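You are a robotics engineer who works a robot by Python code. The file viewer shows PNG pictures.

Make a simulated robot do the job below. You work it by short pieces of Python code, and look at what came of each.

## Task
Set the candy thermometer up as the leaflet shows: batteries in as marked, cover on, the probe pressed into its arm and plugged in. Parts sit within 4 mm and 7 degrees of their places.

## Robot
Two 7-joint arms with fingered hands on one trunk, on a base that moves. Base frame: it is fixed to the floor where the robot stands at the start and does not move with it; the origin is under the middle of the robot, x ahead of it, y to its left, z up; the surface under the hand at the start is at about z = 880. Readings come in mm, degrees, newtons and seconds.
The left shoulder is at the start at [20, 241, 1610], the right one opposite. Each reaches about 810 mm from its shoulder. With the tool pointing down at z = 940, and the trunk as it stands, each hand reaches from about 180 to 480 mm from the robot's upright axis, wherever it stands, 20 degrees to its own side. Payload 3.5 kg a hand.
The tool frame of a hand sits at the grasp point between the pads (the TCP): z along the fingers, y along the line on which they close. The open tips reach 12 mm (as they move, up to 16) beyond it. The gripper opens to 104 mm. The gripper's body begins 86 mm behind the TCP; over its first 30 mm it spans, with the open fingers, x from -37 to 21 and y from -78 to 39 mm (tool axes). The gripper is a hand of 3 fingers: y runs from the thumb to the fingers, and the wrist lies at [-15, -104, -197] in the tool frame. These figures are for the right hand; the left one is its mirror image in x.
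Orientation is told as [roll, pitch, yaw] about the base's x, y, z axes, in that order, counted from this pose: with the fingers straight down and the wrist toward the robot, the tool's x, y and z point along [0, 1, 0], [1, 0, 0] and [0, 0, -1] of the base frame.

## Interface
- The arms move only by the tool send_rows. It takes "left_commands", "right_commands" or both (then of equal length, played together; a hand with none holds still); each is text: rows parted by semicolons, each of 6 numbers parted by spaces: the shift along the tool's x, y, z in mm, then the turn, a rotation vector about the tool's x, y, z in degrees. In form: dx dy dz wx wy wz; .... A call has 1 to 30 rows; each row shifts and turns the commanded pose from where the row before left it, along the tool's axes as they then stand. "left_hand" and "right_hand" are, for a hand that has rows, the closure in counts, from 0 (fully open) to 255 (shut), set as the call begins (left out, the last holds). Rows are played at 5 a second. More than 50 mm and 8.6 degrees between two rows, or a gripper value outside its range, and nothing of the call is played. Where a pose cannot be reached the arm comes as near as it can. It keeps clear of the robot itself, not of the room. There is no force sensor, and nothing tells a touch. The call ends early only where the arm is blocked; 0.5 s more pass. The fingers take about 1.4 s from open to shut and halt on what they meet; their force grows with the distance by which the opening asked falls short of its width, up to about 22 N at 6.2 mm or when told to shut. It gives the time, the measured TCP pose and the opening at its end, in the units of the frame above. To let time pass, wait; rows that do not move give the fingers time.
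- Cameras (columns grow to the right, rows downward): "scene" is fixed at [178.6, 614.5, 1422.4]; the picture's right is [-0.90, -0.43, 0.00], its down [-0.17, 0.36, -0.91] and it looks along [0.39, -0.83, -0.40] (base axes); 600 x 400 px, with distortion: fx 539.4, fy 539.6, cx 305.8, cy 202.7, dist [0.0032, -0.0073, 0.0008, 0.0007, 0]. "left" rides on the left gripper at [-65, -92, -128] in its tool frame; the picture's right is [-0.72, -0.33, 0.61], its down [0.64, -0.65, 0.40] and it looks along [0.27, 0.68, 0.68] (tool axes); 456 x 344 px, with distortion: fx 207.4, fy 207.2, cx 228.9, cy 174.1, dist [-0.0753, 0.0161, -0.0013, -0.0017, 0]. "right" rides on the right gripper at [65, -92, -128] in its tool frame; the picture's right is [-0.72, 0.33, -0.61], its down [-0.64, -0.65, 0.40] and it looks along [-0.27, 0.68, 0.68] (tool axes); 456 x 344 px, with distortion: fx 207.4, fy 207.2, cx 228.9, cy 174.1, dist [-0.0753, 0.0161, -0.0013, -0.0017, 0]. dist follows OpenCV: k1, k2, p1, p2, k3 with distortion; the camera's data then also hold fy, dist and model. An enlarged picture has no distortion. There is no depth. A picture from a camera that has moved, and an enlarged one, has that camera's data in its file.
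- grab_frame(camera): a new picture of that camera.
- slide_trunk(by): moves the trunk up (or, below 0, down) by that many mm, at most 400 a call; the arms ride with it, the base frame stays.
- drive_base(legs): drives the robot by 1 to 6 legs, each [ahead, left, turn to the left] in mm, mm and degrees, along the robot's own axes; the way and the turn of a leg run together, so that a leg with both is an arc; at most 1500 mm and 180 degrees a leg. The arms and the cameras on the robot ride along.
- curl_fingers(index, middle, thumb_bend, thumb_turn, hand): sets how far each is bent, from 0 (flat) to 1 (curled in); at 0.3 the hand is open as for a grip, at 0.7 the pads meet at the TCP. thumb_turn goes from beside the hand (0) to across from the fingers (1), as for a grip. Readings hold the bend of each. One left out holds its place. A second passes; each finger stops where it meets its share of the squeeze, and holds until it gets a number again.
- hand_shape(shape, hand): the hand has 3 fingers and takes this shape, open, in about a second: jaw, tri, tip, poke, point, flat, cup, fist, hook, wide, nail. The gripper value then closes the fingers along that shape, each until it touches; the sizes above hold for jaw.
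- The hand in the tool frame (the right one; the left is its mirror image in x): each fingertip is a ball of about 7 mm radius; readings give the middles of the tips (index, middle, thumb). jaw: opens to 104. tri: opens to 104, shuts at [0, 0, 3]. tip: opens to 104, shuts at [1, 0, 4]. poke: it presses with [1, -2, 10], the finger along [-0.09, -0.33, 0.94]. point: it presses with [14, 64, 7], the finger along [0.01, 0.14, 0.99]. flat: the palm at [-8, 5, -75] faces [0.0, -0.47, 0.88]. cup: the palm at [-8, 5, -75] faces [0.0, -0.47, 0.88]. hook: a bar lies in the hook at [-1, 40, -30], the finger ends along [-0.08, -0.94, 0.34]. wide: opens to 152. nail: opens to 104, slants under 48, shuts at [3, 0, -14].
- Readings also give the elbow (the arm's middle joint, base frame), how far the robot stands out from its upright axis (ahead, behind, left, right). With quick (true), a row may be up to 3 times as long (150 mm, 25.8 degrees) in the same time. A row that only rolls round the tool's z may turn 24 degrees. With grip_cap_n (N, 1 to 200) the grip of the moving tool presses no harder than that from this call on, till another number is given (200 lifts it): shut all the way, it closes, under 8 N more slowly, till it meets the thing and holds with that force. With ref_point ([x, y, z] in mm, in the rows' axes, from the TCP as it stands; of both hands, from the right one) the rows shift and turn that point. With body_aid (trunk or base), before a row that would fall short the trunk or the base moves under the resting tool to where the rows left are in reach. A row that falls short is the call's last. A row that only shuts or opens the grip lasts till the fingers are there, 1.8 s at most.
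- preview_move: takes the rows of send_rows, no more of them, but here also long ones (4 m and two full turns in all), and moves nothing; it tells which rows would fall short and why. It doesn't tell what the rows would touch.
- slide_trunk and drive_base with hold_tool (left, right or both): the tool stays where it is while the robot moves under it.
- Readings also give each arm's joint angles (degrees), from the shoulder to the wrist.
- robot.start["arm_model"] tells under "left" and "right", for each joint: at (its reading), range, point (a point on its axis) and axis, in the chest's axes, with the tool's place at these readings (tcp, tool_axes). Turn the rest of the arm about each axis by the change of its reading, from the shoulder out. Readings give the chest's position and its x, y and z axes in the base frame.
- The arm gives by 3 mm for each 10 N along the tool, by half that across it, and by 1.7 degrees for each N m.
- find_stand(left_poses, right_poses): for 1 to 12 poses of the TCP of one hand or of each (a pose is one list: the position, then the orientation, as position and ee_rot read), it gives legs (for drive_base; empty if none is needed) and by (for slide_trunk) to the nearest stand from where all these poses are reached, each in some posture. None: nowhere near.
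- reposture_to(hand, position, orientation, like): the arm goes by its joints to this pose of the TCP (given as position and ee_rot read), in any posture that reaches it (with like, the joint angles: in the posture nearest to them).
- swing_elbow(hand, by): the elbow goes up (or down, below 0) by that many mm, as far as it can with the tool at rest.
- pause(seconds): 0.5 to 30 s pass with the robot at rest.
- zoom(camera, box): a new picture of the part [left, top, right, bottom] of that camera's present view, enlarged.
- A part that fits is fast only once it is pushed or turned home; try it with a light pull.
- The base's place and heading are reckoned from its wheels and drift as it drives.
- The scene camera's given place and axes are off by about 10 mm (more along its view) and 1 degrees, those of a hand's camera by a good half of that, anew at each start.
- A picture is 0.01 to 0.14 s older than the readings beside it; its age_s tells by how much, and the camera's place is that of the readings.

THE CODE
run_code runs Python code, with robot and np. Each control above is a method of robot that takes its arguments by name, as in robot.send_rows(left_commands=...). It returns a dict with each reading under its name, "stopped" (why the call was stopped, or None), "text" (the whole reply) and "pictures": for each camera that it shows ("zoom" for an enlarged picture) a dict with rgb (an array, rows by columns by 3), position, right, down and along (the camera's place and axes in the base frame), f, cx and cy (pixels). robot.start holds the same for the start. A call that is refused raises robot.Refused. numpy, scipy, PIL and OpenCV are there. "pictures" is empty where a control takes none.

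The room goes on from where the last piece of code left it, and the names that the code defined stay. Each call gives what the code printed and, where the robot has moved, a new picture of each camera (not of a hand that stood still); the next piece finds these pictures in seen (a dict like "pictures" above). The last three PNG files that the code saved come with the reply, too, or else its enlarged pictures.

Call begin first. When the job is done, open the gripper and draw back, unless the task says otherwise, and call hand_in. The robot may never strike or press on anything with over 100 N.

Request:
begin()

```text
The code runs in /workdir/runs/start0.
t: 0.0
left_position: [528.5, 41.0, 1306.1]
left_ee_rot: [0.1, 0.0, 0.1]
left_gripper_width: 103.7
left_shape: jaw
left_bend: [0.3, 0.3, 0.3, 0.97]
left_fingertips: [[-5.9, 58.3, 2.9], [10.9, 59.2, 4.0], [-0.2, -59.5, 2.1]]
left_joint angles: [53.4, 12.5, -59.5, 88.4, 20.4, -86.5, 56.7]
left_elbow: [268.9, 281.6, 1444.5]
right_position: [401.8, -369.8, 1185.5]
right_ee_rot: [0.0, 0.0, 0.1]
right_gripper_width: 103.7
right_shape: jaw
right_bend: [0.3, 0.3, 0.3, 0.97]
right_fingertips: [[5.6, 58.7, 2.6], [-11.1, 59.4, 3.9], [-0.6, -58.9, 2.1]]
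right_joint angles: [5.8, 64.2, -33.1, 108.4, 30.1, -46.0, 45.0]
right_elbow: [60.7, -505.5, 1470.0]
trunk travel left (down, up): [-704.0, 50.0]
robot x, y, heading: [-0.7, 1.2, 0.0]
stands out: [604.0, 240.0, 352.0, 580.0]
chest position: [0.9, -0.8, 1609.5]
chest axes: [[1.0, 0.0, -0.0007], [0.0, 1.0, 0.0], [0.0007, 0.0, 1.0]]
at 0 s; pictures: scene, right, left
```

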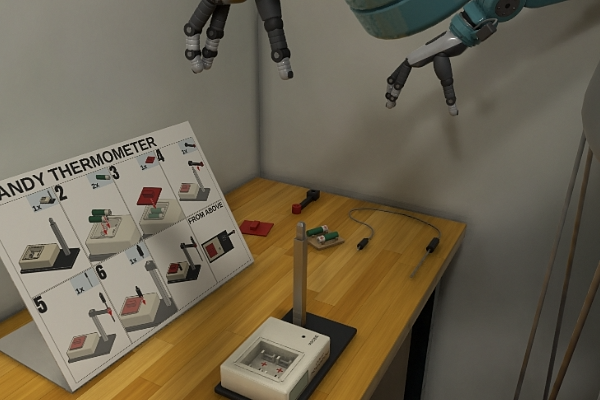

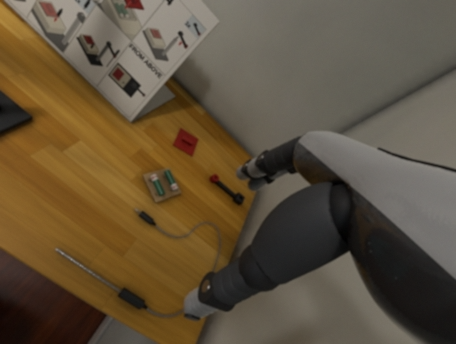

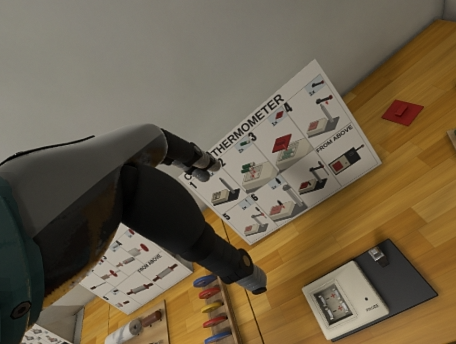

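```python
from PIL import Image
import cv2
print(robot.start.keys())
print(robot.start['arm_model'])
def sv(name, rgb): Image.fromarray(np.asarray(rgb).astype(np.uint8)).save(name)
r=robot.zoom(camera='scene', box=[0,110,270,400]); p=r['pictures']['zoom']; print({k:(v if k!='rgb' else v.shape) for k,v in p.items()}); sv('a.png',p['rgb'])
r=robot.zoom(camera='scene', box=[220,170,470,300]); p=r['pictures']['zoom']; sv('b.png',p['rgb'])
r=robot.zoom(camera='scene', box=[200,210,380,400]); p=r['pictures']['zoom']; sv('c.png',p['rgb'])
```

```text
dict_keys(['stopped', 'text', 't', 'left_position', 'left_ee_rot', 'left_gripper_width', 'left_shape', 'left_bend', 'left_fingertips', 'left_joint angles', 'left_elbow', 'right_position', 'right_ee_rot', 'right_gripper_width', 'right_shape', 'right_bend', 'right_fingertips', 'right_joint angles', 'right_elbow', 'trunk travel left (down, up)', 'robot x, y, heading', 'stands out', 'chest position', 'chest axes', 'pictures', 'arm_model'])
{'left': {'at': [53.41, 12.47, -59.45, 88.41, 20.41, -86.5, 56.74], 'range': [[-66.0, 170.0], [-23.0, 147.0], [-147.0, 147.0], [2.0, 144.0], [-164.0, 164.0], [-115.0, 115.0], [-172.0, 172.0]], 'point': [[20.0, 173.5, 0.0], [20.0, 240.5, 0.0], [90.9, 260.1, -52.7], [269.4, 281.5, -167.0], [333.8, 214.0, -158.9], [423.5, 56.0, -105.8], [456.6, 56.0, -149.7]], 'axis': [[0.0, -1.0, 0.0], [0.5961, 0.0, 0.8029], [-0.7839, -0.216, 0.5821], [-0.4253, -0.4963, -0.7569], [-0.4739, 0.8346, -0.281], [-0.6675, -0.5486, -0.5035], [-0.6022, -0.0001, 0.7984]], 'slides': [False, False, False, False, False, False, False], 'tcp': [528.0, 40.9, -302.9], 'tool_axes': [[-0.0001, 1.0, 0.0], [1.0, 0.0001, 0.0005], [0.0005, 0.0, -1.0]]}, 'right': {'at': [5.78, 64.21, -33.13, 108.42, 30.08, -46.05, 45.04], 'range': [[-66.0,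 170.0], [-23.0, 147.0], [-147.0, 147.0], [2.0, 144.0], [-164.0, 164.0], [-115.0, 115.0], [-172.0, 172.0]], 'point': [[20.0, -173.5, 0.0], [20.0, -240.5, 0.0], [24.0, -322.0, -39.2], [58.6, -505.2, -142.2], [141.2, -482.2, -179.8], [297.1, -385.6, -226.7], [330.2, -385.6, -270.6]], 'axis': [[0.0, -1.0, 0.0], [-0.9949, 0.0, -0.1007], [0.0438, -0.9004, -0.4329], [0.4679, -0.3644, 0.8052], [0.8237, 0.5101, -0.2478], [0.5655, -0.7058, 0.4267], [0.6025, 0.0001, -0.7982]], 'slides': [False, False, False, False, False, False, False], 'tcp': [401.7, -370.5, -423.8], 'tool_axes': [[-0.0009, 1.0, -0.0005], [1.0, 0.0009, 0.0008], [0.0008, -0.0005, -1.0]]}}
{'position': array([ 178.6,  614.5, 1422.4]), 'right': array([-0.9028, -0.4301,  0.    ]), 'down': array([-0.1739,  0.3649, -0.9147]), 'along': array([ 0.3934, -0.8257, -0.4042]), 'f': 736.2, 'cx': 422.4, 'cy': 126.7, 'age_s': 0.063, 'rgb': (396, 600, 3)}
at 0 s; pictures: a.png, b.png, c.png
```

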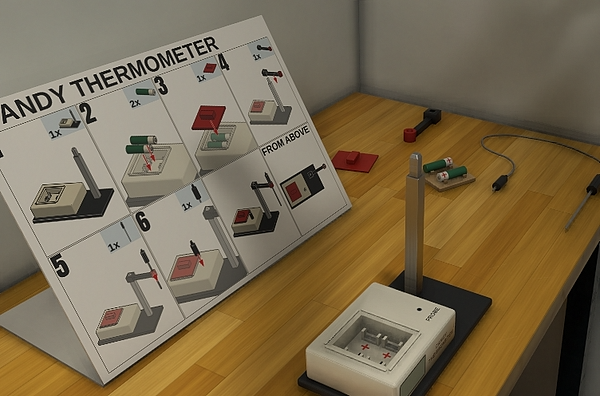

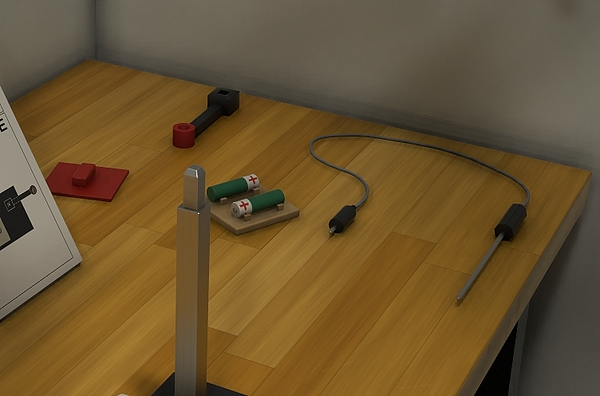

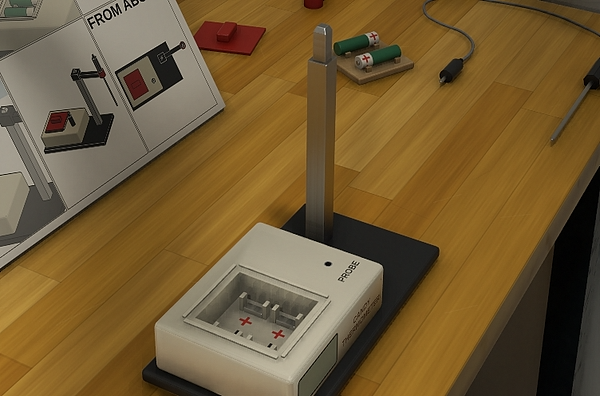

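```python
def zm(cam, box, name=None):
    r=robot.zoom(camera=cam, box=[int(b) for b in box]); p=r['pictures']['zoom']
    if name: sv(name,p['rgb'])
    return p
ps=[zm('scene',b) for b in [[0,175,120,255+20],[75,160,175,260],[150,140,250,240],[40,280,160,380],[110,240,210,340],[170,190,270,290]]]
for p in ps: print(p['rgb'].shape)
def tile(ps, name, cols=2):
    ims=[np.asarray(p['rgb'] if isinstance(p,dict) else p) for p in ps]
    h=max(i.shape[0] for i in ims); w=max(i.shape[1] for i in ims)
    rows=(len(ims)+cols-1)//cols
    out=np.zeros((rows*h,cols*w,3),np.uint8)
    for k,i in enumerate(ims):
        out[(k//cols)*h:(k//cols)*h+i.shape[0],(k%cols)*w:(k%cols)*w+i.shape[1]]=i
    sv(name,out)
tile(ps[:2],'a.png');tile(ps[2:4],'b.png');tile(ps[4:],'c.png')
```

```text
(396, 600, 3)
(396, 600, 3)
(396, 600, 3)
(396, 600, 3)
(396, 600, 3)
(396, 600, 3)
at 0 s; pictures: a.png, b.png, c.png
```

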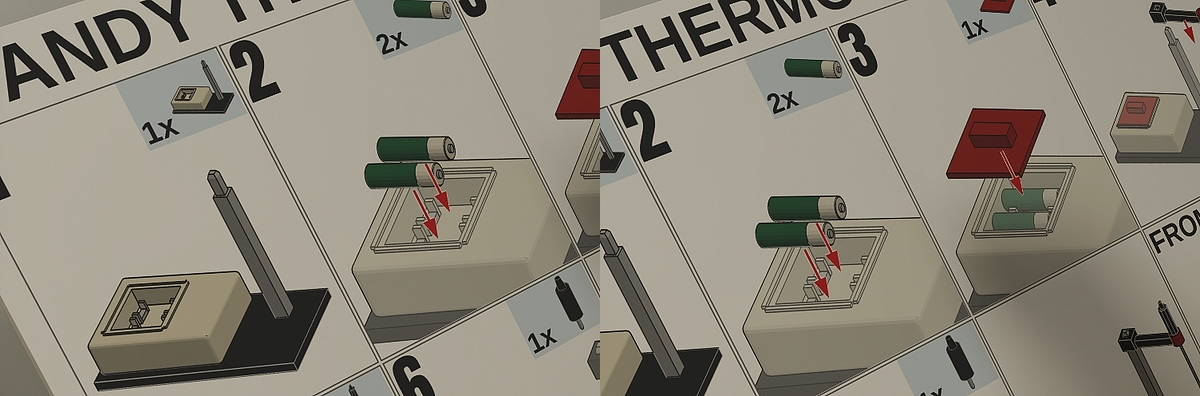

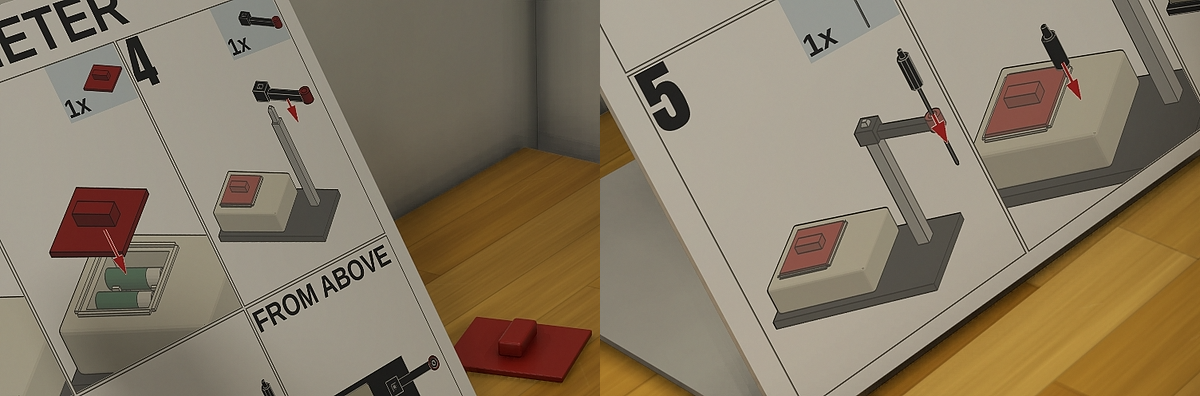

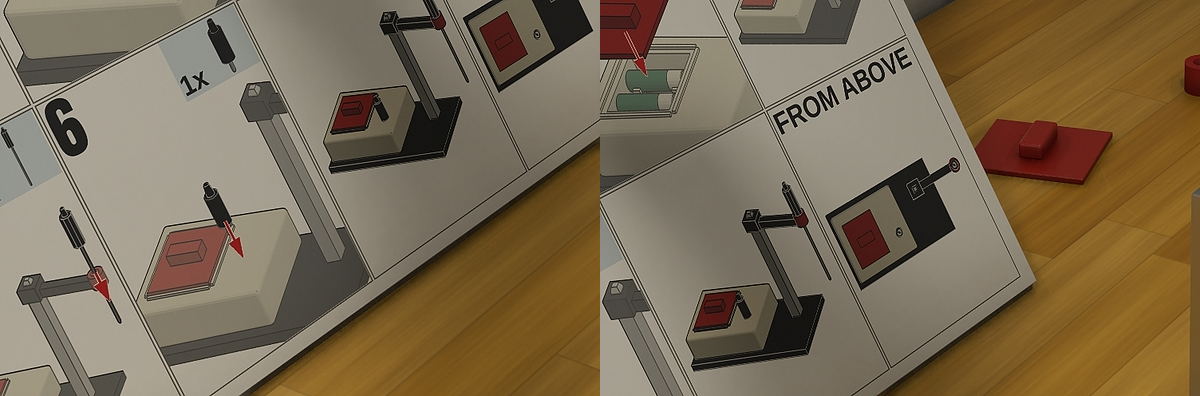

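```python
from scipy.spatial.transform import Rotation as Rot
np.set_printoptions(precision=2, suppress=True)
R0=np.array([[0,1,0],[1,0,0],[0,0,-1.]]).T
def rpy2R(r): return Rot.from_euler('xyz',r,degrees=True).as_matrix()@R0
def R2rpy(R): return Rot.from_matrix(R@R0.T).as_euler('xyz',degrees=True)
def ray(p,u,v):
    d=p.get('dist')
    fy=p.get('fy',p['f'])
    if d is not None:
        K=np.array([[p['f'],0,p['cx']],[0,fy,p['cy']],[0,0,1.]])
        x,y=cv2.undistortPoints(np.array([[[u,v]]],float),K,np.array(d,float))[0,0]
    else: x,y=(u-p['cx'])/p['f'],(v-p['cy'])/fy
    d=np.array(p['along'])+x*np.array(p['right'])+y*np.array(p['down'])
    return np.array(p['position'],float),d/np.linalg.norm(d)
def onz(p,u,v,z):
    o,d=ray(p,u,v); return o+d*(z-o[2])/d[2]
def proj(p,X):
    X=np.atleast_2d(X)-np.array(p['position'])
    c=np.stack([X@np.array(p['right']),X@np.array(p['down']),X@np.array(p['along'])],1)
    K=np.array([[p['f'],0,p['cx']],[0,p.get('fy',p['f']),p['cy']],[0,0,1.]])
    d=np.array(p.get('dist',[0,0,0,0,0]) if p.get('dist') is not None else [0]*5,float)
    return cv2.projectPoints(c,np.zeros(3),np.zeros(3),K,d)[0][:,0]
def tri(obs):
    A=np.zeros((3,3));b=np.zeros(3);rs=[ray(*o) for o in obs]
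    for o,d in rs:
        M=np.eye(3)-np.outer(d,d);A+=M;b+=M@o
    X=np.linalg.solve(A,b)
    return X,[round(float(np.linalg.norm(np.cross(X-o,d))),2) for o,d in rs]
S=robot.start['pictures']
for k in S: print(k,{a:b for a,b in S[k].items() if a!='rgb'})
sc=S['scene']
for n,(u,v,z) in dict(cover=(257,228,885),arm_red=(296,209,890),arm_blk=(313,195,890),batt=(324,236,895),plug=(363,243,885),probeh=(433,245,885),tip=(411,277,883),postbase=(299,325,888),box=(268,358,920),c1=(259,179,880),c2=(466,224,880),lf1=(254,262,880),lf2=(73,392,880),edge=(370,399,880)).items(): print(n,onz(sc,u,v,z))
print(tri([(sc,257,228),(S['right'],186,142),(S['left'],402,112)]))
print(tri([(sc,301,223),(S['left'],375,254)]))
```

```text
scene {'position': array([ 178.6,  614.5, 1422.4]), 'right': array([-0.9 , -0.43,  0.  ]), 'down': array([-0.17,  0.36, -0.91]), 'along': array([ 0.39, -0.83, -0.4 ]), 'f': 539.4, 'cx': 305.8, 'cy': 202.7, 'fy': 539.6, 'dist': array([ 0.  , -0.01,  0.  ,  0.  ,  0.  ]), 'model': 'radial', 'age_s': 0.063}
right {'position': array([ 309.7, -305.3, 1314. ]), 'right': array([ 0.33, -0.72,  0.61]), 'down': array([-0.65, -0.64, -0.4 ]), 'along': array([ 0.68, -0.27, -0.68]), 'f': 207.4, 'cx': 228.9, 'cy': 174.1, 'fy': 207.2, 'dist': array([-0.08,  0.02, -0.  , -0.  ,  0.  ]), 'model': 'radial', 'age_s': 0.016}
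left {'position': array([ 436.3,  -23.9, 1434.8]), 'right': array([-0.33, -0.72, -0.61]), 'down': array([-0.65,  0.64, -0.4 ]), 'along': array([ 0.68,  0.27, -0.68]), 'f': 207.4, 'cx': 228.9, 'cy': 174.1, 'fy': 207.2, 'dist': array([-0.08,  0.02, -0.  , -0.  ,  0.  ]), 'model': 'radial', 'age_s': 0.026}
cover [ 739.86 -310.67  885.  ]
arm_red [ 701.88 -429.6   890.  ]
arm_blk [ 701.04 -524.28  890.  ]
batt [ 581.87 -321.71  895.  ]
plug [ 502.45 -345.53  885.  ]
probeh [ 367.28 -400.26  885.  ]
tip [ 375.58 -260.01  883.  ]
postbase [498.01 -30.24 888.  ]
box [484.81  94.5  920.  ]
c1 [ 892.92 -584.12  880.  ]
c2 [ 324.82 -542.41  880.  ]
lf1 [ 674.04 -185.41  880.  ]
lf2 [719.06 231.24 880.  ]
edge [342.81  66.41 880.  ]
(array([ 740.51, -315.61,  877.04]), [5.48, 7.58, 3.01])
(array([ 487.75,  -23.85, 1076.15]), [2.51, 2.51])
at 0 s; pictures: none, as the robot has not moved
```

```python
for name,ps in dict(cover=[[740,-315,895,0,0,0]],arm=[[700,-470,890,0,0,0]],batt=[[582,-321,895,0,0,0]],box=[[485,90,910,0,0,0]],post=[[490,-25,1080,0,0,0]],all=[[740,-315,895,0,0,0],[700,-470,890,0,0,0],[582,-321,895,0,0,0],[485,90,910,0,0,0],[490,-25,1080,0,0,0]]).items():
    r=robot.find_stand(right_poses=ps); print(name,r['text'])
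```

```text
cover legs: [[150.0, 0.0, 0.0]]
by: -400.0
arm legs: [[75.0, -75.0, 0.0]]
by: -500.0
batt legs: []
by: -400.0
box legs: [[75.0, 0.0, 0.0]]
by: -300.0
post legs: [[75.0, 75.0, 0.0]]
by: 0.0
all legs: [[75.0, -75.0, 0.0]]
by: -500.0
at 0 s; pictures: scene
```

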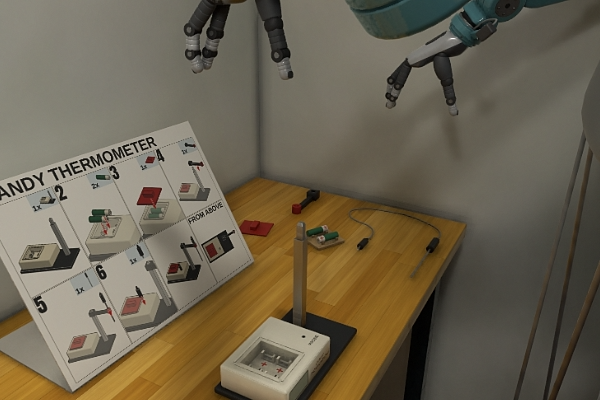

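```python
ST=dict(robot.start)
def upd(r):
    for k,v in r.items():
        if k not in('pictures','text'): ST[k]=v
    if r.get('stopped'): print('STOPPED:',r['stopped'])
    return r
def pose(h): return np.array(ST[h+'_position'],float), rpy2R(ST[h+'_ee_rot'])
def show(h=None):
    for k in ([h] if h else ['left','right']):
        print(k,ST[k+'_position'],ST[k+'_ee_rot'],'w',ST[k+'_gripper_width'],'q',ST[k+'_joint angles'],'el',ST[k+'_elbow'])
def mkrows(p0,Ra,wps,step=40,astep=8):
    rows=[]
    for p1,Rb in wps:
        p1=np.array(p1,float)
        rv=Rot.from_matrix(Ra.T@Rb).as_rotvec()
        n=max(1,int(np.ceil(np.linalg.norm(p1-p0)/step-1e-9)),int(np.ceil(np.degrees(np.linalg.norm(rv))/astep-1e-9)))
        for i in range(n):
            Rc=Ra@Rot.from_rotvec(rv*i/n).as_matrix()
            rows.append(np.r_[Rc.T@(p1-p0)/n,np.degrees(rv)/n])
        p0,Ra=p1,Rb
    return rows
def rtxt(rows): return '; '.join(' '.join('%.3f'%x for x in r) for r in rows)
def asR(R): 
    R=np.array(R,float); return R if R.shape==(3,3) else rpy2R(R)
def prev(h,wps,full=False):
    p,R=pose(h); rows=mkrows(p,R,[(a,asR(b)) for a,b in wps],step=60,astep=15)
    r=robot.preview_move(**{h+'_commands':rtxt(rows[:30])}); print(len(rows),r['text']); return r
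def send(h,rows,grip=None,**kw):
    r=None
    for i in range(0,len(rows),30):
        a={h+'_commands':rtxt(rows[i:i+30])}
        if grip is not None: a[h+'_hand']=int(grip)
        r=upd(robot.send_rows(**a,**kw))
        if r.get('stopped'): break
    return r
def go(h,pos=None,R=None,step=40,astep=8,grip=None,**kw):
    p,Ra=pose(h)
    pos=p if pos is None else np.array(pos,float); R=Ra if R is None else asR(R)
    r=send(h,mkrows(p,Ra,[(pos,R)],step,astep),grip,**kw)
    p,Ra=pose(h)
    e=np.linalg.norm(p-pos); ea=np.degrees(Rot.from_matrix(Ra.T@R).magnitude())
    if e>2.5 or ea>1.5: print('off by',p-pos,round(ea,1)); print(r['text'][:400])
    return r
def rel(h,d,step=40,grip=None,**kw):
    p,Ra=pose(h); return send(h,mkrows(p,Ra,[(p+np.array(d,float),Ra)],step),grip,**kw)
r=upd(robot.slide_trunk(by=-250,hold_tool='both')); print(r['text'])
```

```text
STOPPED: the arm was blocked; the commanded pose is now the measured one
t: 4.5
left_position: [525.8, 49.0, 1306.2]
left_ee_rot: [-0.5, -0.1, 0.1]
left_gripper_width: 103.7
left_shape: jaw
left_bend: [0.3, 0.3, 0.3, 0.97]
left_fingertips: [[-5.9, 58.3, 2.9], [10.9, 59.2, 4.0], [-0.2, -59.5, 2.1]]
left_joint angles: [73.6, 8.1, -48.9, 91.7, 32.7, -108.6, 52.3]
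left_elbow: [320.5, 261.8, 1344.9]
right_position: [401.1, -359.4, 1190.9]
right_ee_rot: [-0.7, 0.3, 0.0]
right_gripper_width: 103.6
right_shape: jaw
right_bend: [0.3, 0.3, 0.3, 0.97]
right_fingertips: [[5.6, 58.7, 2.6], [-11.1, 59.4, 3.9], [-0.6, -58.9, 2.1]]
right_joint angles: [17.6, 83.2, -19.8, 127.8, 57.6, -64.1, 45.3]
right_elbow: [69.2, -536.9, 1380.6]
trunk travel left (down, up): [-512.0, 243.0]
robot x, y, heading: [-0.7, 1.3, 0.0]
stands out: [604.0, 240.0, 338.0, 599.0]
chest position: [7.3, 9.1, 1417.7]
chest axes: [[0.9998, -0.0001, -0.0198], [0.0, 1.0, -0.0073], [0.0198, 0.0073, 0.9998]]
stopped: the arm was blocked; the commanded pose is now the measured one
the right hand was carried 11.0 mm aside
at 5 s; pictures: scene, right, left
```

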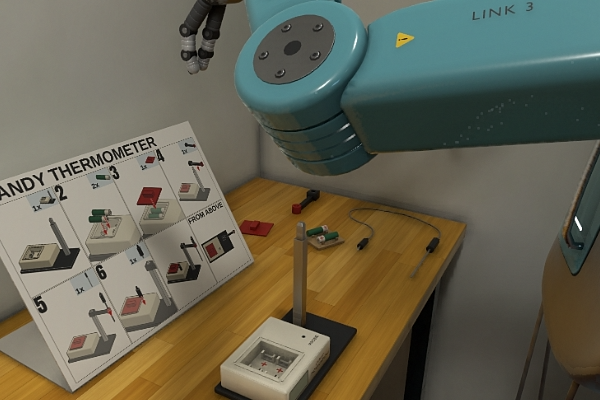

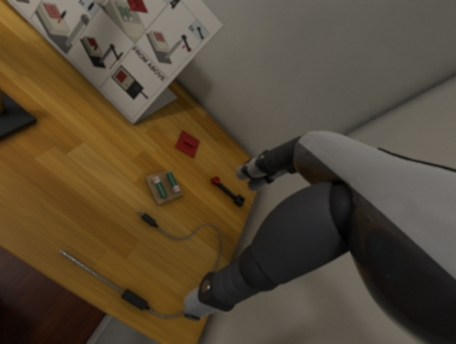

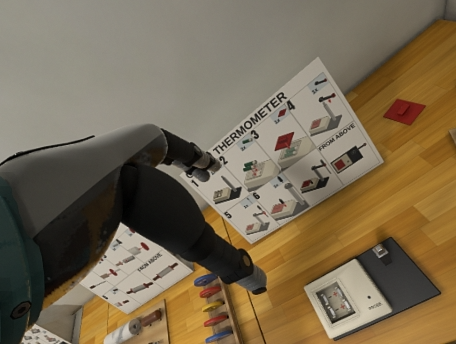

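```python
r=upd(robot.swing_elbow(hand='right',by=-100)); print(r['text'])
```

```text
STOPPED: stopped (right hand): the arm was blocked; the commanded pose is now the measured one
t: 6.4
left_position: [527.8, 49.6, 1306.7]
left_ee_rot: [-0.5, -0.1, 0.1]
left_gripper_width: 103.7
left_shape: jaw
left_bend: [0.3, 0.3, 0.3, 0.97]
left_fingertips: [[-5.9, 58.3, 2.9], [10.9, 59.2, 4.0], [-0.2, -59.5, 2.1]]
left_joint angles: [73.8, 8.0, -48.8, 91.6, 32.8, -108.7, 52.2]
left_elbow: [319.1, 263.5, 1345.3]
right_position: [401.0, -356.9, 1189.9]
right_ee_rot: [-0.4, -0.1, 0.2]
right_gripper_width: 103.6
right_shape: jaw
right_bend: [0.3, 0.3, 0.3, 0.97]
right_fingertips: [[5.6, 58.7, 2.6], [-11.1, 59.4, 3.9], [-0.6, -58.9, 2.1]]
right_joint angles: [16.9, 82.3, -18.5, 128.1, 57.2, -64.8, 45.4]
right_elbow: [67.9, -537.3, 1375.0]
right hand out of reach, approached as far as the arm can: row 1
trunk travel left (down, up): [-511.0, 243.0]
robot x, y, heading: [-0.7, 1.4, 0.0]
stands out: [604.0, 240.0, 338.0, 599.0]
chest position: [8.0, 9.5, 1416.9]
chest axes: [[0.9998, -0.0001, -0.0199], [0.0, 1.0, -0.0072], [0.0199, 0.0072, 0.9998]]
stopped (right hand): the arm was blocked; the commanded pose is now the measured one
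at 6 s; pictures: scene
```

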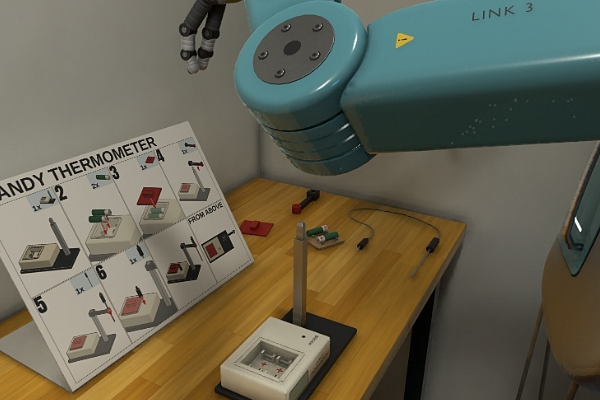

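```python
r=upd(robot.drive_base(legs=[[0,50,0]])); print(r['text'])
```

```text
t: 8.0
left_position: [528.3, 90.0, 1306.6]
left_ee_rot: [0.1, 0.0, 0.1]
left_gripper_width: 103.7
left_shape: jaw
left_bend: [0.3, 0.3, 0.3, 0.97]
left_fingertips: [[-5.9, 58.3, 2.9], [10.9, 59.2, 4.0], [-0.2, -59.5, 2.1]]
left_joint angles: [73.7, 8.0, -48.9, 91.6, 32.8, -108.7, 52.3]
left_elbow: [319.1, 309.9, 1345.2]
right_position: [402.8, -316.7, 1187.2]
right_ee_rot: [0.1, 0.0, 0.2]
right_gripper_width: 103.6
right_shape: jaw
right_bend: [0.3, 0.3, 0.3, 0.97]
right_fingertips: [[5.6, 58.7, 2.6], [-11.1, 59.4, 3.9], [-0.6, -58.9, 2.1]]
right_joint angles: [16.8, 82.3, -18.5, 128.0, 57.2, -64.7, 45.3]
right_elbow: [68.2, -490.8, 1378.8]
trunk travel left (down, up): [-511.0, 243.0]
robot x, y, heading: [-0.3, 48.0, 0.2]
stands out: [604.0, 240.0, 328.0, 609.0]
chest position: [7.0, 48.8, 1418.6]
chest axes: [[0.9998, 0.0015, -0.0199], [-0.0015, 1.0, 0.0011], [0.0199, -0.0011, 0.9998]]
at 8 s; pictures: scene, right, left
```

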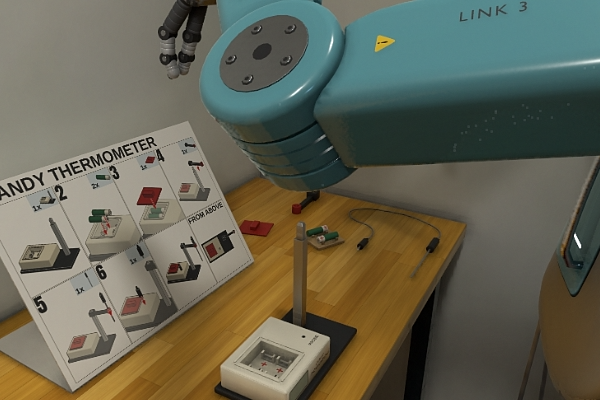

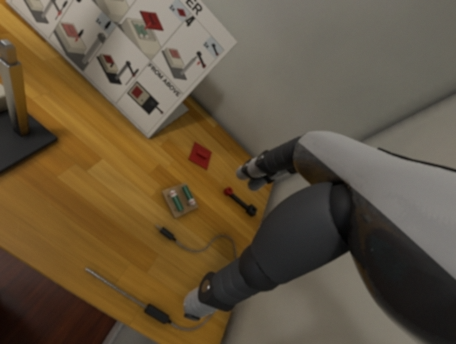

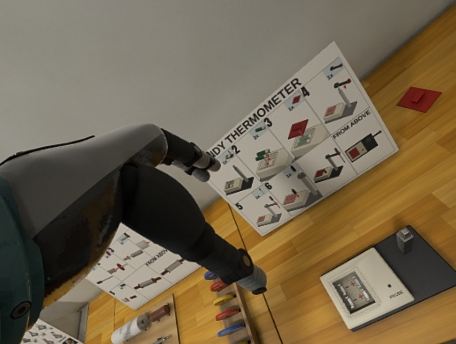

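```python
a=zm('left',[310,210,456,330],'a.png')
b=zm('left',[200,40,400,240],'b.png')
c=zm('right',[60,130,280,340],'c.png')
```

```text
at 8 s; pictures: a.png, b.png, c.png
```

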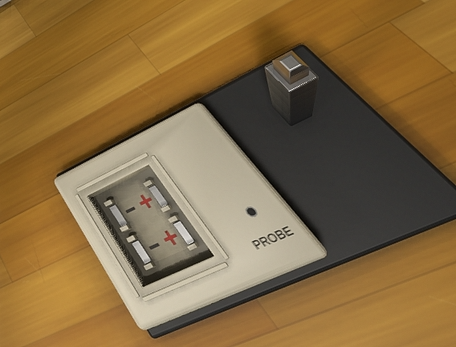

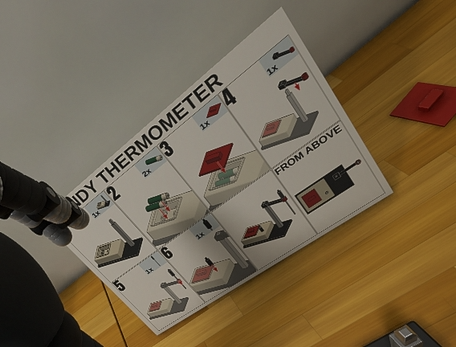

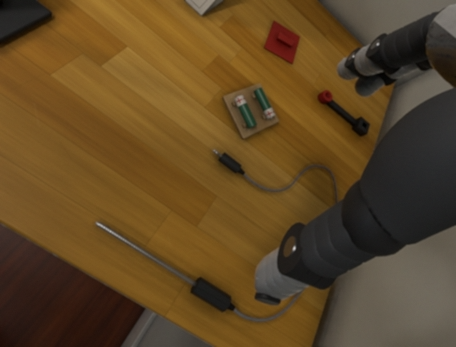

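```python
def big(p,k=2): return cv2.resize(np.asarray(p['rgb']),None,fx=k,fy=k,interpolation=cv2.INTER_CUBIC)
a=zm('left',[325,262,385,318]); sv('a.png',big(a))
b=zm('left',[325,100,385,145]); sv('b.png',big(b))
c=zm('left',[375,220,435,265]); sv('c.png',big(c))
```

```text
at 8 s; pictures: a.png, b.png, c.png
```

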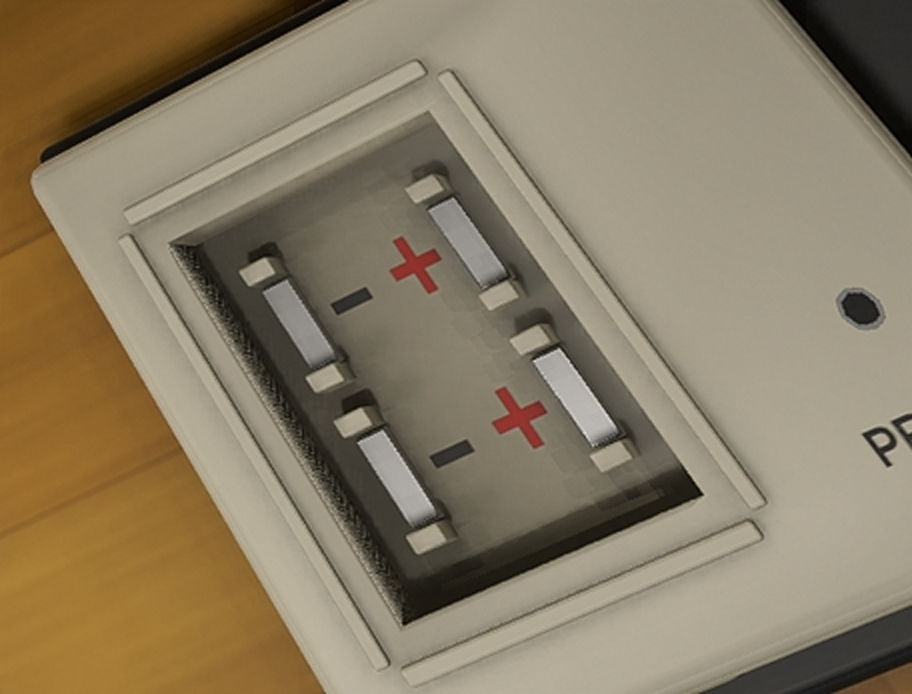

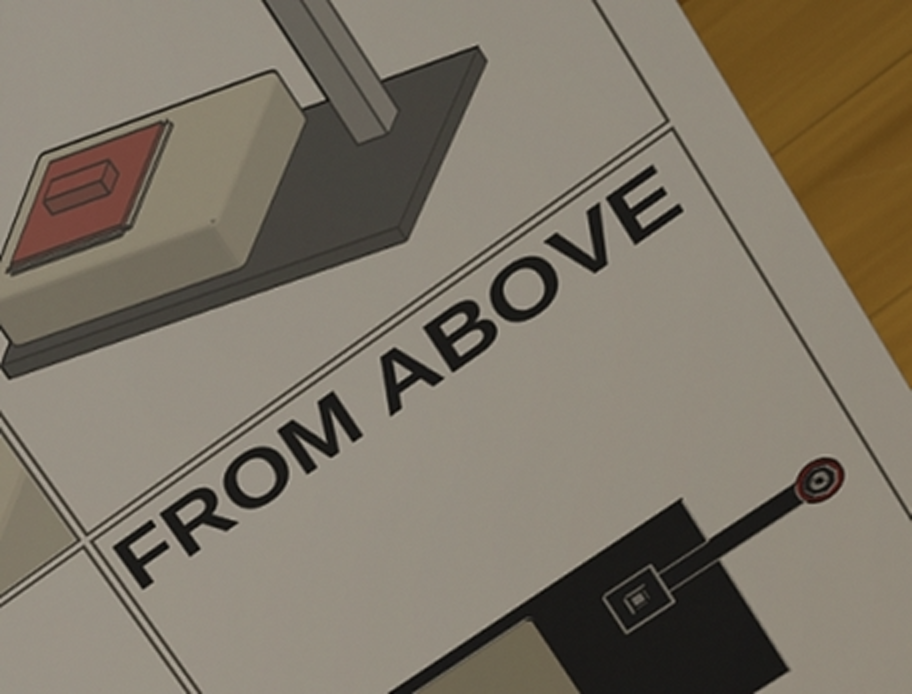

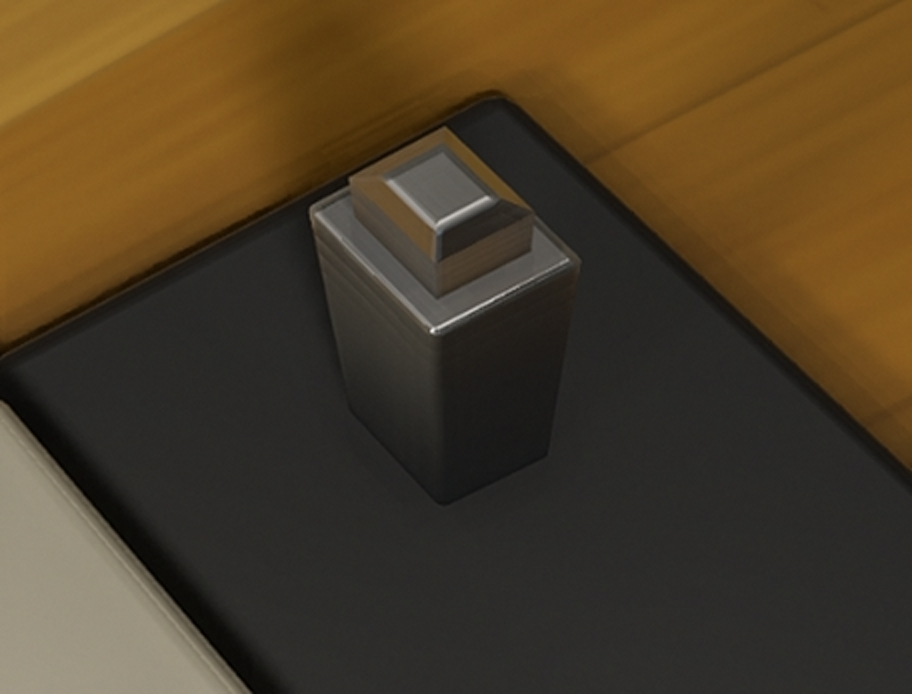

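```python
prev('left',[([400,330,1250],[0,0,30])])
r=go('left',[400,330,1250],[0,0,30]); show()
```

```text
5 every row is in reach
left fingertips at the last pose, as now bent (base frame): [[453.0, 355.0, 1247.0], [445.0, 370.0, 1246.0], [348.0, 302.0, 1248.0]]
left [398.6, 330.0, 1251.0] [-0.3, 0.2, 29.9] w 103.7 q [80.2, 62.2, -71.0, 135.1, 55.7, -105.2, 93.7] el [191.5, 542.5, 1398.4]
right [403.1, -314.6, 1187.4] [0.1, 0.0, 0.2] w 103.6 q [16.5, 82.1, -18.8, 127.8, 56.6, -64.3, 45.4] el [66.2, -489.6, 1376.7]
at 10 s; pictures: scene, left
```

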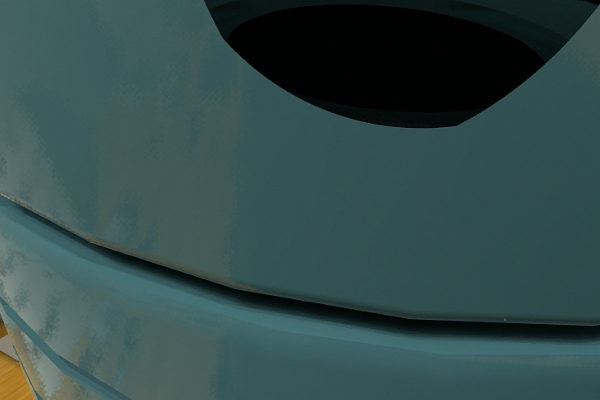

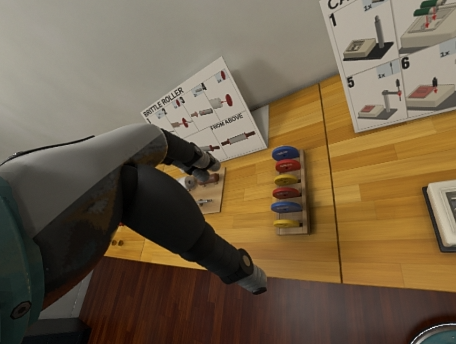

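```python
prev('left',[([330,330,1100],[0,0,30]),([170,400,950],[0,0,30])])
r=go('left',[340,320,1130],[0,0,30]); show('left')
r=go('left',[200,380,1000],[0,0,30]); show('left')
```

```text
7 left hand would fall short: row 4, 5 (row 4: joint 4 at its end (1 is at the shoulder); short by 39.0 mm and 0.0 degrees; another posture of the arm reaches the last pose; with body_aid the robot looks for a place from which the rows are in reach)
left fingertips at the last pose, as now bent (base frame): [[224.0, 426.0, 947.0], [216.0, 442.0, 946.0], [120.0, 373.0, 947.0]]
off by [ 2.7  0.3 -0.4] 0.4
t: 11.3
left_position: [342.7, 320.3, 1129.6]
left_ee_rot: [0.3, 0.1, 29.7]
left_gripper_width: 103.7
left_shape: jaw
left_bend: [0.3, 0.3, 0.3, 0.97]
left_fingertips: [[-5.9, 58.3, 2.9], [10.9, 59.2, 4.0], [-0.2, -59.5, 2.1]]
left_joint angles: [65.3, 64.0, -85.7, 143.8, 33.1, -100.3, 106.9]
left_elbow: [170.0, 547.6, 1348.8]
right_position: [402.0, -314.8, 1188.6]
right_ee_rot: [0.0, -0.1, 0.2]

left [342.7, 320.3, 1129.6] [0.3, 0.1, 29.7] w 103.7 q [65.3, 64.0, -85.7, 143.8, 33.1, -100.3, 106.9] el [170.0, 547.6, 1348.8]
off by [142.9 -59.7 129.6] 0.4
t: 11.5
left_position: [342.9, 320.3, 1129.6]
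left_ee_rot: [0.3, 0.1, 29.7]
left_gripper_width: 103.7
left_shape: jaw
left_bend: [0.3, 0.3, 0.3, 0.97]
left_fingertips: [[-5.9, 58.3, 2.9], [10.9, 59.2, 4.0], [-0.2, -59.5, 2.1]]
left_joint angles: [65.3, 64.0, -85.6, 143.8, 33.1, -100.2, 106.8]
left_elbow: [170.0, 547.6, 1348.8]
left hand out of reach, approached as far as the arm can: row 1 (row 1:
left [342.9, 320.3, 1129.6] [0.3, 0.1, 29.7] w 103.7 q [65.3, 64.0, -85.6, 143.8, 33.1, -100.2, 106.8] el [170.0, 547.6, 1348.8]
at 12 s; pictures: scene, left
```

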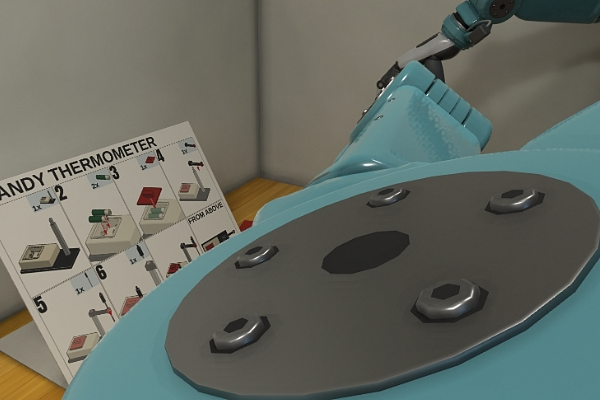

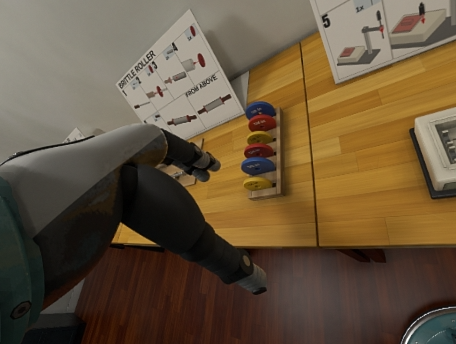

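```python
r=prev('left',[([330,360,1030],[0,0,30]),([200,420,960],[0,0,30]),([120,420,900],[0,0,30])])
if 'every row' in r['text']:
    go('left',[330,360,1030],[0,0,30]); go('left',[200,420,960],[0,0,30]); go('left',[120,420,900],[0,0,30]); show('left')
```

```text
7 every row is in reach
left fingertips at the last pose, as now bent (base frame): [[173.0, 443.0, 896.0], [165.0, 458.0, 895.0], [69.0, 388.0, 897.0]]
off by [ 1.2 -1.1 -1.9] 0.6
t: 13.1
left_position: [331.2, 358.9, 1028.1]
left_ee_rot: [0.0, -0.3, 30.5]
left_gripper_width: 103.7
left_shape: jaw
left_bend: [0.3, 0.3, 0.3, 0.97]
left_fingertips: [[-5.9, 58.3, 2.9], [10.9, 59.2, 4.0], [-0.2, -59.5, 2.1]]
left_joint angles: [51.3, 68.2, -93.0, 133.8, 13.8, -83.8, 110.1]
left_elbow: [132.0, 559.3, 1327.4]
right_position: [402.1, -314.6, 1188.3]
right_ee_rot: [0.0, 0.0, 0.2]
r
off by [0.4 0.1 2.9] 0.2
t: 14.4
left_position: [200.4, 420.1, 962.9]
left_ee_rot: [0.1, 0.1, 29.9]
left_gripper_width: 103.7
left_shape: jaw
left_bend: [0.3, 0.3, 0.3, 0.97]
left_fingertips: [[-5.9, 58.3, 2.9], [10.9, 59.2, 4.0], [-0.2, -59.5, 2.1]]
left_joint angles: [32.4, 80.7, -105.9, 133.0, -16.8, -71.6, 127.9]
left_elbow: [57.5, 580.6, 1348.8]
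right_position: [402.3, -314.7, 1188.1]
right_ee_rot: [0.0, 0.0, 0.2]
ri
off by [-2.2  1.  -1.5] 0.1
t: 15.5
left_position: [117.8, 421.0, 898.5]
left_ee_rot: [0.0, 0.0, 29.9]
left_gripper_width: 103.7
left_shape: jaw
left_bend: [0.3, 0.3, 0.3, 0.97]
left_fingertips: [[-5.9, 58.3, 2.9], [10.9, 59.2, 4.0], [-0.2, -59.5, 2.1]]
left_joint angles: [21.7, 71.9, -114.9, 121.5, -32.5, -76.1, 143.9]
left_elbow: [57.8, 567.4, 1298.7]
right_position: [402.0, -314.6, 1188.5]
right_ee_rot: [0.0, 0.0, 0.2]
ri
left [117.8, 421.0, 898.5] [0.0, 0.0, 29.9] w 103.7 q [21.7, 71.9, -114.9, 121.5, -32.5, -76.1, 143.9] el [57.8, 567.4, 1298.7]
at 15 s; pictures: scene, left
```

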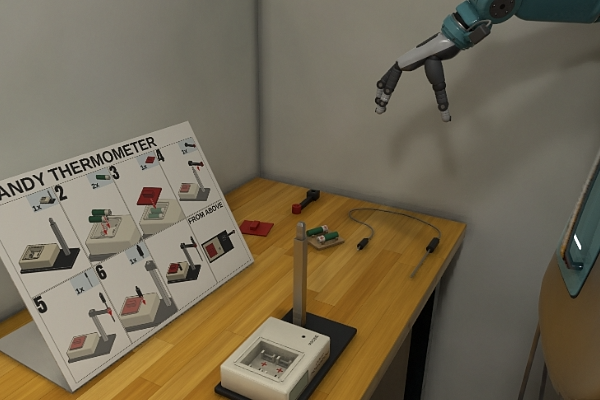

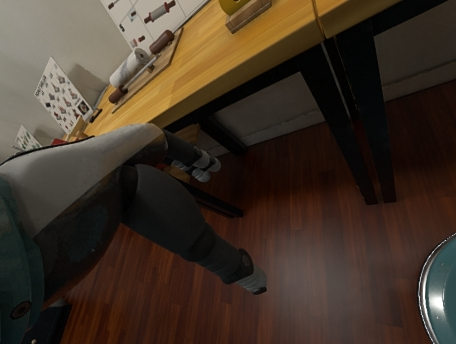

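```python
def go(h,pos=None,R=None,step=40,astep=8,grip=None,**kw):
    p,Ra=pose(h)
    pos=p if pos is None else np.array(pos,float); R=Ra if R is None else asR(R)
    r=send(h,mkrows(p,Ra,[(pos,R)],step,astep),grip,**kw)
    p,Ra=pose(h)
    e=np.linalg.norm(p-pos); ea=np.degrees(Rot.from_matrix(Ra.T@R).magnitude())
    if e>4 or ea>1.5: print('off by',p-pos,round(ea,1))
    for l in r['text'].split('\n'):
        if 'reach' in l or 'short' in l or 'block' in l: print(l)
    return r
go('right',[500,-230,1230],[0,0,0]); show('right')
r=upd(robot.slide_trunk(by=-130)); print(r['text'])
```

```text
right [500.5, -230.8, 1228.6] [0.0, 0.0, 0.2] w 103.6 q [49.9, 47.7, -33.1, 111.9, 46.0, -92.1, 38.1] el [205.5, -401.8, 1290.7]
t: 19.0
left_position: [118.8, 420.3, 769.6]
left_ee_rot: [0.1, 0.1, 29.9]
left_gripper_width: 103.7
left_shape: jaw
left_bend: [0.3, 0.3, 0.3, 0.97]
left_fingertips: [[-5.9, 58.3, 2.9], [10.9, 59.2, 4.0], [-0.2, -59.5, 2.1]]
left_joint angles: [-17.7, 72.6, -70.0, 122.0, -38.4, -70.5, 134.8]
left_elbow: [10.5, 569.8, 1173.3]
right_position: [500.8, -230.5, 1100.6]
right_ee_rot: [0.1, -0.1, 0.2]
right_gripper_width: 103.6
right_shape: jaw
right_bend: [0.3, 0.3, 0.3, 0.97]
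right_fingertips: [[5.6, 58.7, 2.6], [-11.1, 59.4, 3.9], [-0.6, -58.9, 2.1]]
right_joint angles: [47.7, 45.4, -25.7, 116.5, 43.9, -97.2, 36.6]
right_elbow: [218.3, -396.8, 1144.0]
trunk travel left (down, up): [-381.0, 373.0]
robot x, y, heading: [-0.4, 48.3, 0.2]
stands out: [576.0, 240.0, 589.0, 524.0]
chest position: [25.5, 48.8, 1287.3]
chest axes: [[0.9974, 0.0016, -0.0717], [-0.0016, 1.0, 0.0], [0.0717, 0.0001, 0.9974]]
at 19 s; pictures: scene, right, left
```

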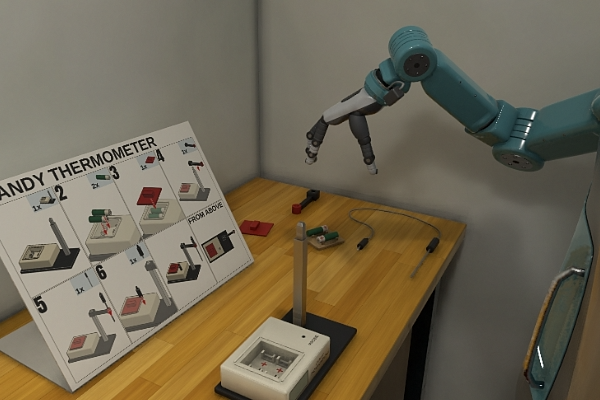

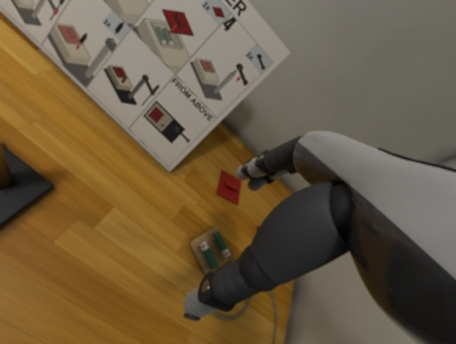

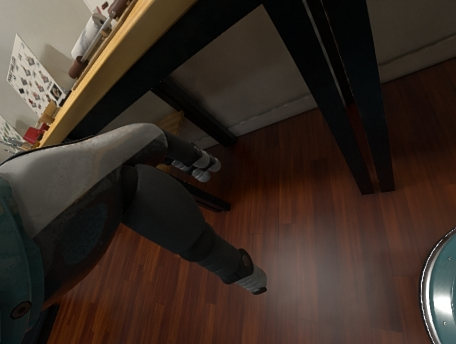

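```python
sc=seen['scene']
for (u,v) in [(523,375),(535,399),(580,215),(560,399)]:
    o,d=ray(sc,u,v)
    print([ (o+d*(y-o[1])/d[1]).round() for y in (-50,48,150)])
for (u,v) in [(466,224),(420,305),(370,399)]: print(onz(sc,u,v,880))
```

```text
[array([160., -50., 898.]), array([163.,  48., 976.]), array([ 166.,  150., 1056.])]
[array([139., -50., 864.]), array([145.,  48., 946.]), array([ 151.,  150., 1032.])]
[array([ 134.,  -50., 1150.]), array([ 141.,   48., 1190.]), array([ 148.,  150., 1232.])]
[array([109., -50., 876.]), array([119.,  48., 957.]), array([ 130.,  150., 1041.])]
[ 324.82 -542.41  880.  ]
[ 337.86 -181.67  880.  ]
[342.81  66.41 880.  ]
at 19 s; pictures: none, as the robot has not moved
```

```python
go('right',[450,-230,1100],[0,0,0])
r=upd(robot.drive_base(legs=[[95,0,0]])); print(r['text'])
```

```text
t: 21.3
left_position: [211.7, 420.8, 767.8]
left_ee_rot: [0.1, 0.2, 30.0]
left_gripper_width: 103.7
left_shape: jaw
left_bend: [0.3, 0.3, 0.3, 0.97]
left_fingertips: [[-5.9, 58.3, 2.9], [10.9, 59.2, 4.0], [-0.2, -59.5, 2.1]]
left_joint angles: [-17.6, 72.5, -70.1, 121.9, -38.4, -70.5, 134.9]
left_elbow: [102.9, 570.0, 1170.1]
right_position: [544.3, -228.8, 1099.3]
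right_ee_rot: [0.2, -0.1, -0.2]
right_gripper_width: 103.6
right_shape: jaw
right_bend: [0.3, 0.3, 0.3, 0.97]
right_fingertips: [[5.6, 58.7, 2.6], [-11.1, 59.4, 3.9], [-0.6, -58.9, 2.1]]
right_joint angles: [40.9, 50.4, -21.4, 128.6, 46.5, -100.2, 42.7]
right_elbow: [282.1, -416.1, 1141.3]
trunk travel left (down, up): [-381.0, 373.0]
robot x, y, heading: [92.8, 47.4, 0.2]
stands out: [526.0, 240.0, 589.0, 543.0]
chest position: [120.5, 48.9, 1285.7]
chest axes: [[0.9973, 0.0033, -0.0728], [-0.0033, 1.0, 0.0], [0.0728, 0.0002, 0.9973]]
at 21 s; pictures: scene, right, left
```

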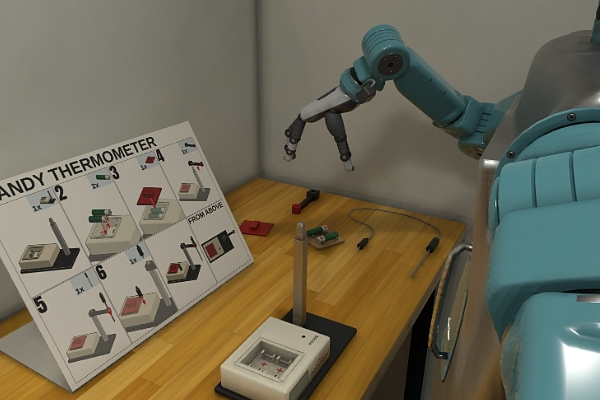

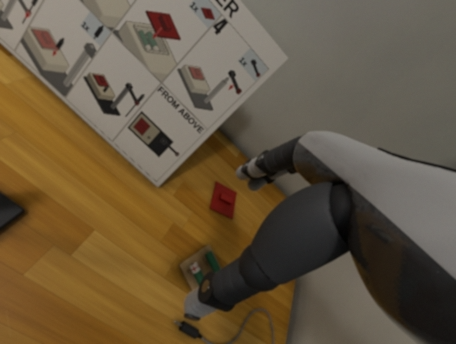

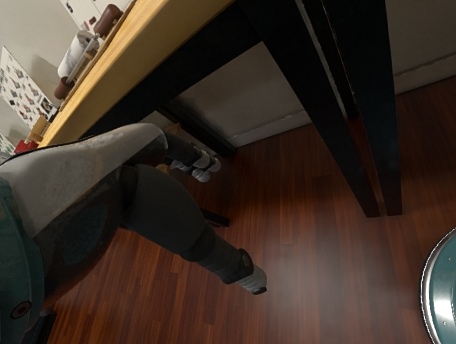

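```python
import datetime
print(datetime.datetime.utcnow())
def snap(h,boxes):
    r=upd(robot.pause(seconds=0.5))
    p,R=pose(h); out=[]
    for b in boxes:
        z=dict(zm(h,b)); z['tp']=p; z['tR']=R; z['cam']=h; out.append(z)
    return out
BX=[[0,0,200,150],[130,0,330,150],[0,120,200,270],[0,210,180,344],[100,100,260,220]]
CAL=[]
poses=[([544,-229,1100],[0,0,0]),([540,-260,1050],[0,0,30]),([560,-230,1060],[0,15,55]),([520,-200,1150],[0,20,20]),([560,-300,1040],[15,0,10]),([560,-280,1080],[-15,-10,-10])]
for p,o in poses:
    r=prev('right',[(p,o)])
    if 'every row' not in r['text']: continue
    go('right',p,o); CAL.append(snap('right',BX)); show('right')
tile([c[i] for c in CAL[:3] for i in (0,1,2)],'a.png',3)
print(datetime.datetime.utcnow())
```

```text
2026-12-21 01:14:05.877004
1 every row is in reach
right fingertips at the last pose, as now bent (base frame): [[601.0, -223.0, 1097.0], [602.0, -240.0, 1096.0], [484.0, -229.0, 1098.0]]
right [542.2, -228.8, 1099.1] [0.2, -0.1, -0.2] w 103.6 q [40.9, 50.4, -21.3, 128.8, 46.6, -100.3, 42.7] el [282.1, -416.1, 1141.3]
3 every row is in reach
right fingertips at the last pose, as now bent (base frame): [[588.0, -226.0, 1048.0], [597.0, -240.0, 1047.0], [490.0, -290.0, 1049.0]]
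right [541.3, -259.8, 1051.0] [0.0, 0.2, 30.1] w 103.6 q [26.8, 59.8, -13.5, 118.0, 67.3, -75.9, 3.5] el [227.5, -446.9, 1152.0]
2 every row is in reach
right fingertips at the last pose, as now bent (base frame): [[586.0, -182.0, 1042.0], [600.0, -191.0, 1041.0], [526.0, -278.0, 1073.0]]
right [559.8, -229.8, 1059.8] [-0.1, 15.0, 55.3] w 103.6 q [52.4, 46.7, -31.4, 101.1, 72.9, -97.0, -19.0] el [318.0, -398.1, 1158.7]
3 every row is in reach
right fingertips at the last pose, as now bent (base frame): [[568.0, -177.0, 1127.0], [574.0, -192.0, 1126.0], [467.0, -219.0, 1168.0]]
right [520.2, -200.1, 1148.6] [0.1, 19.8, 19.5] w 103.6 q [71.7, 49.8, -43.3, 113.2, 76.5, -108.0, 32.7] el [344.6, -404.7, 1223.2]
3 every row is in reach
right fingertips at the last pose, as now bent (base frame): [[615.0, -284.0, 1040.0], [619.0, -299.0, 1035.0], [501.0, -310.0, 1040.0]]
right [560.6, -300.3, 1042.6] [14.9, 0.3, 10.1] w 103.6 q [36.4, 76.2, -34.7, 108.5, 80.8, -52.9, 20.2] el [209.8, -479.9, 1224.9]
3 every row is in reach
right fingertips at the last pose, as now bent (base frame): [[617.0, -285.0, 1085.0], [614.0, -301.0, 1088.0], [502.0, -271.0, 1067.0]]
right [557.9, -280.6, 1078.5] [-15.1, -10.3, -9.7] w 103.6 q [48.4, 60.0, -44.7, 131.0, 26.4, -97.6, 55.3] el [273.6, -440.0, 1182.9]
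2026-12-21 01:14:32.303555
at 32 s; pictures: scene, right, a.png
```

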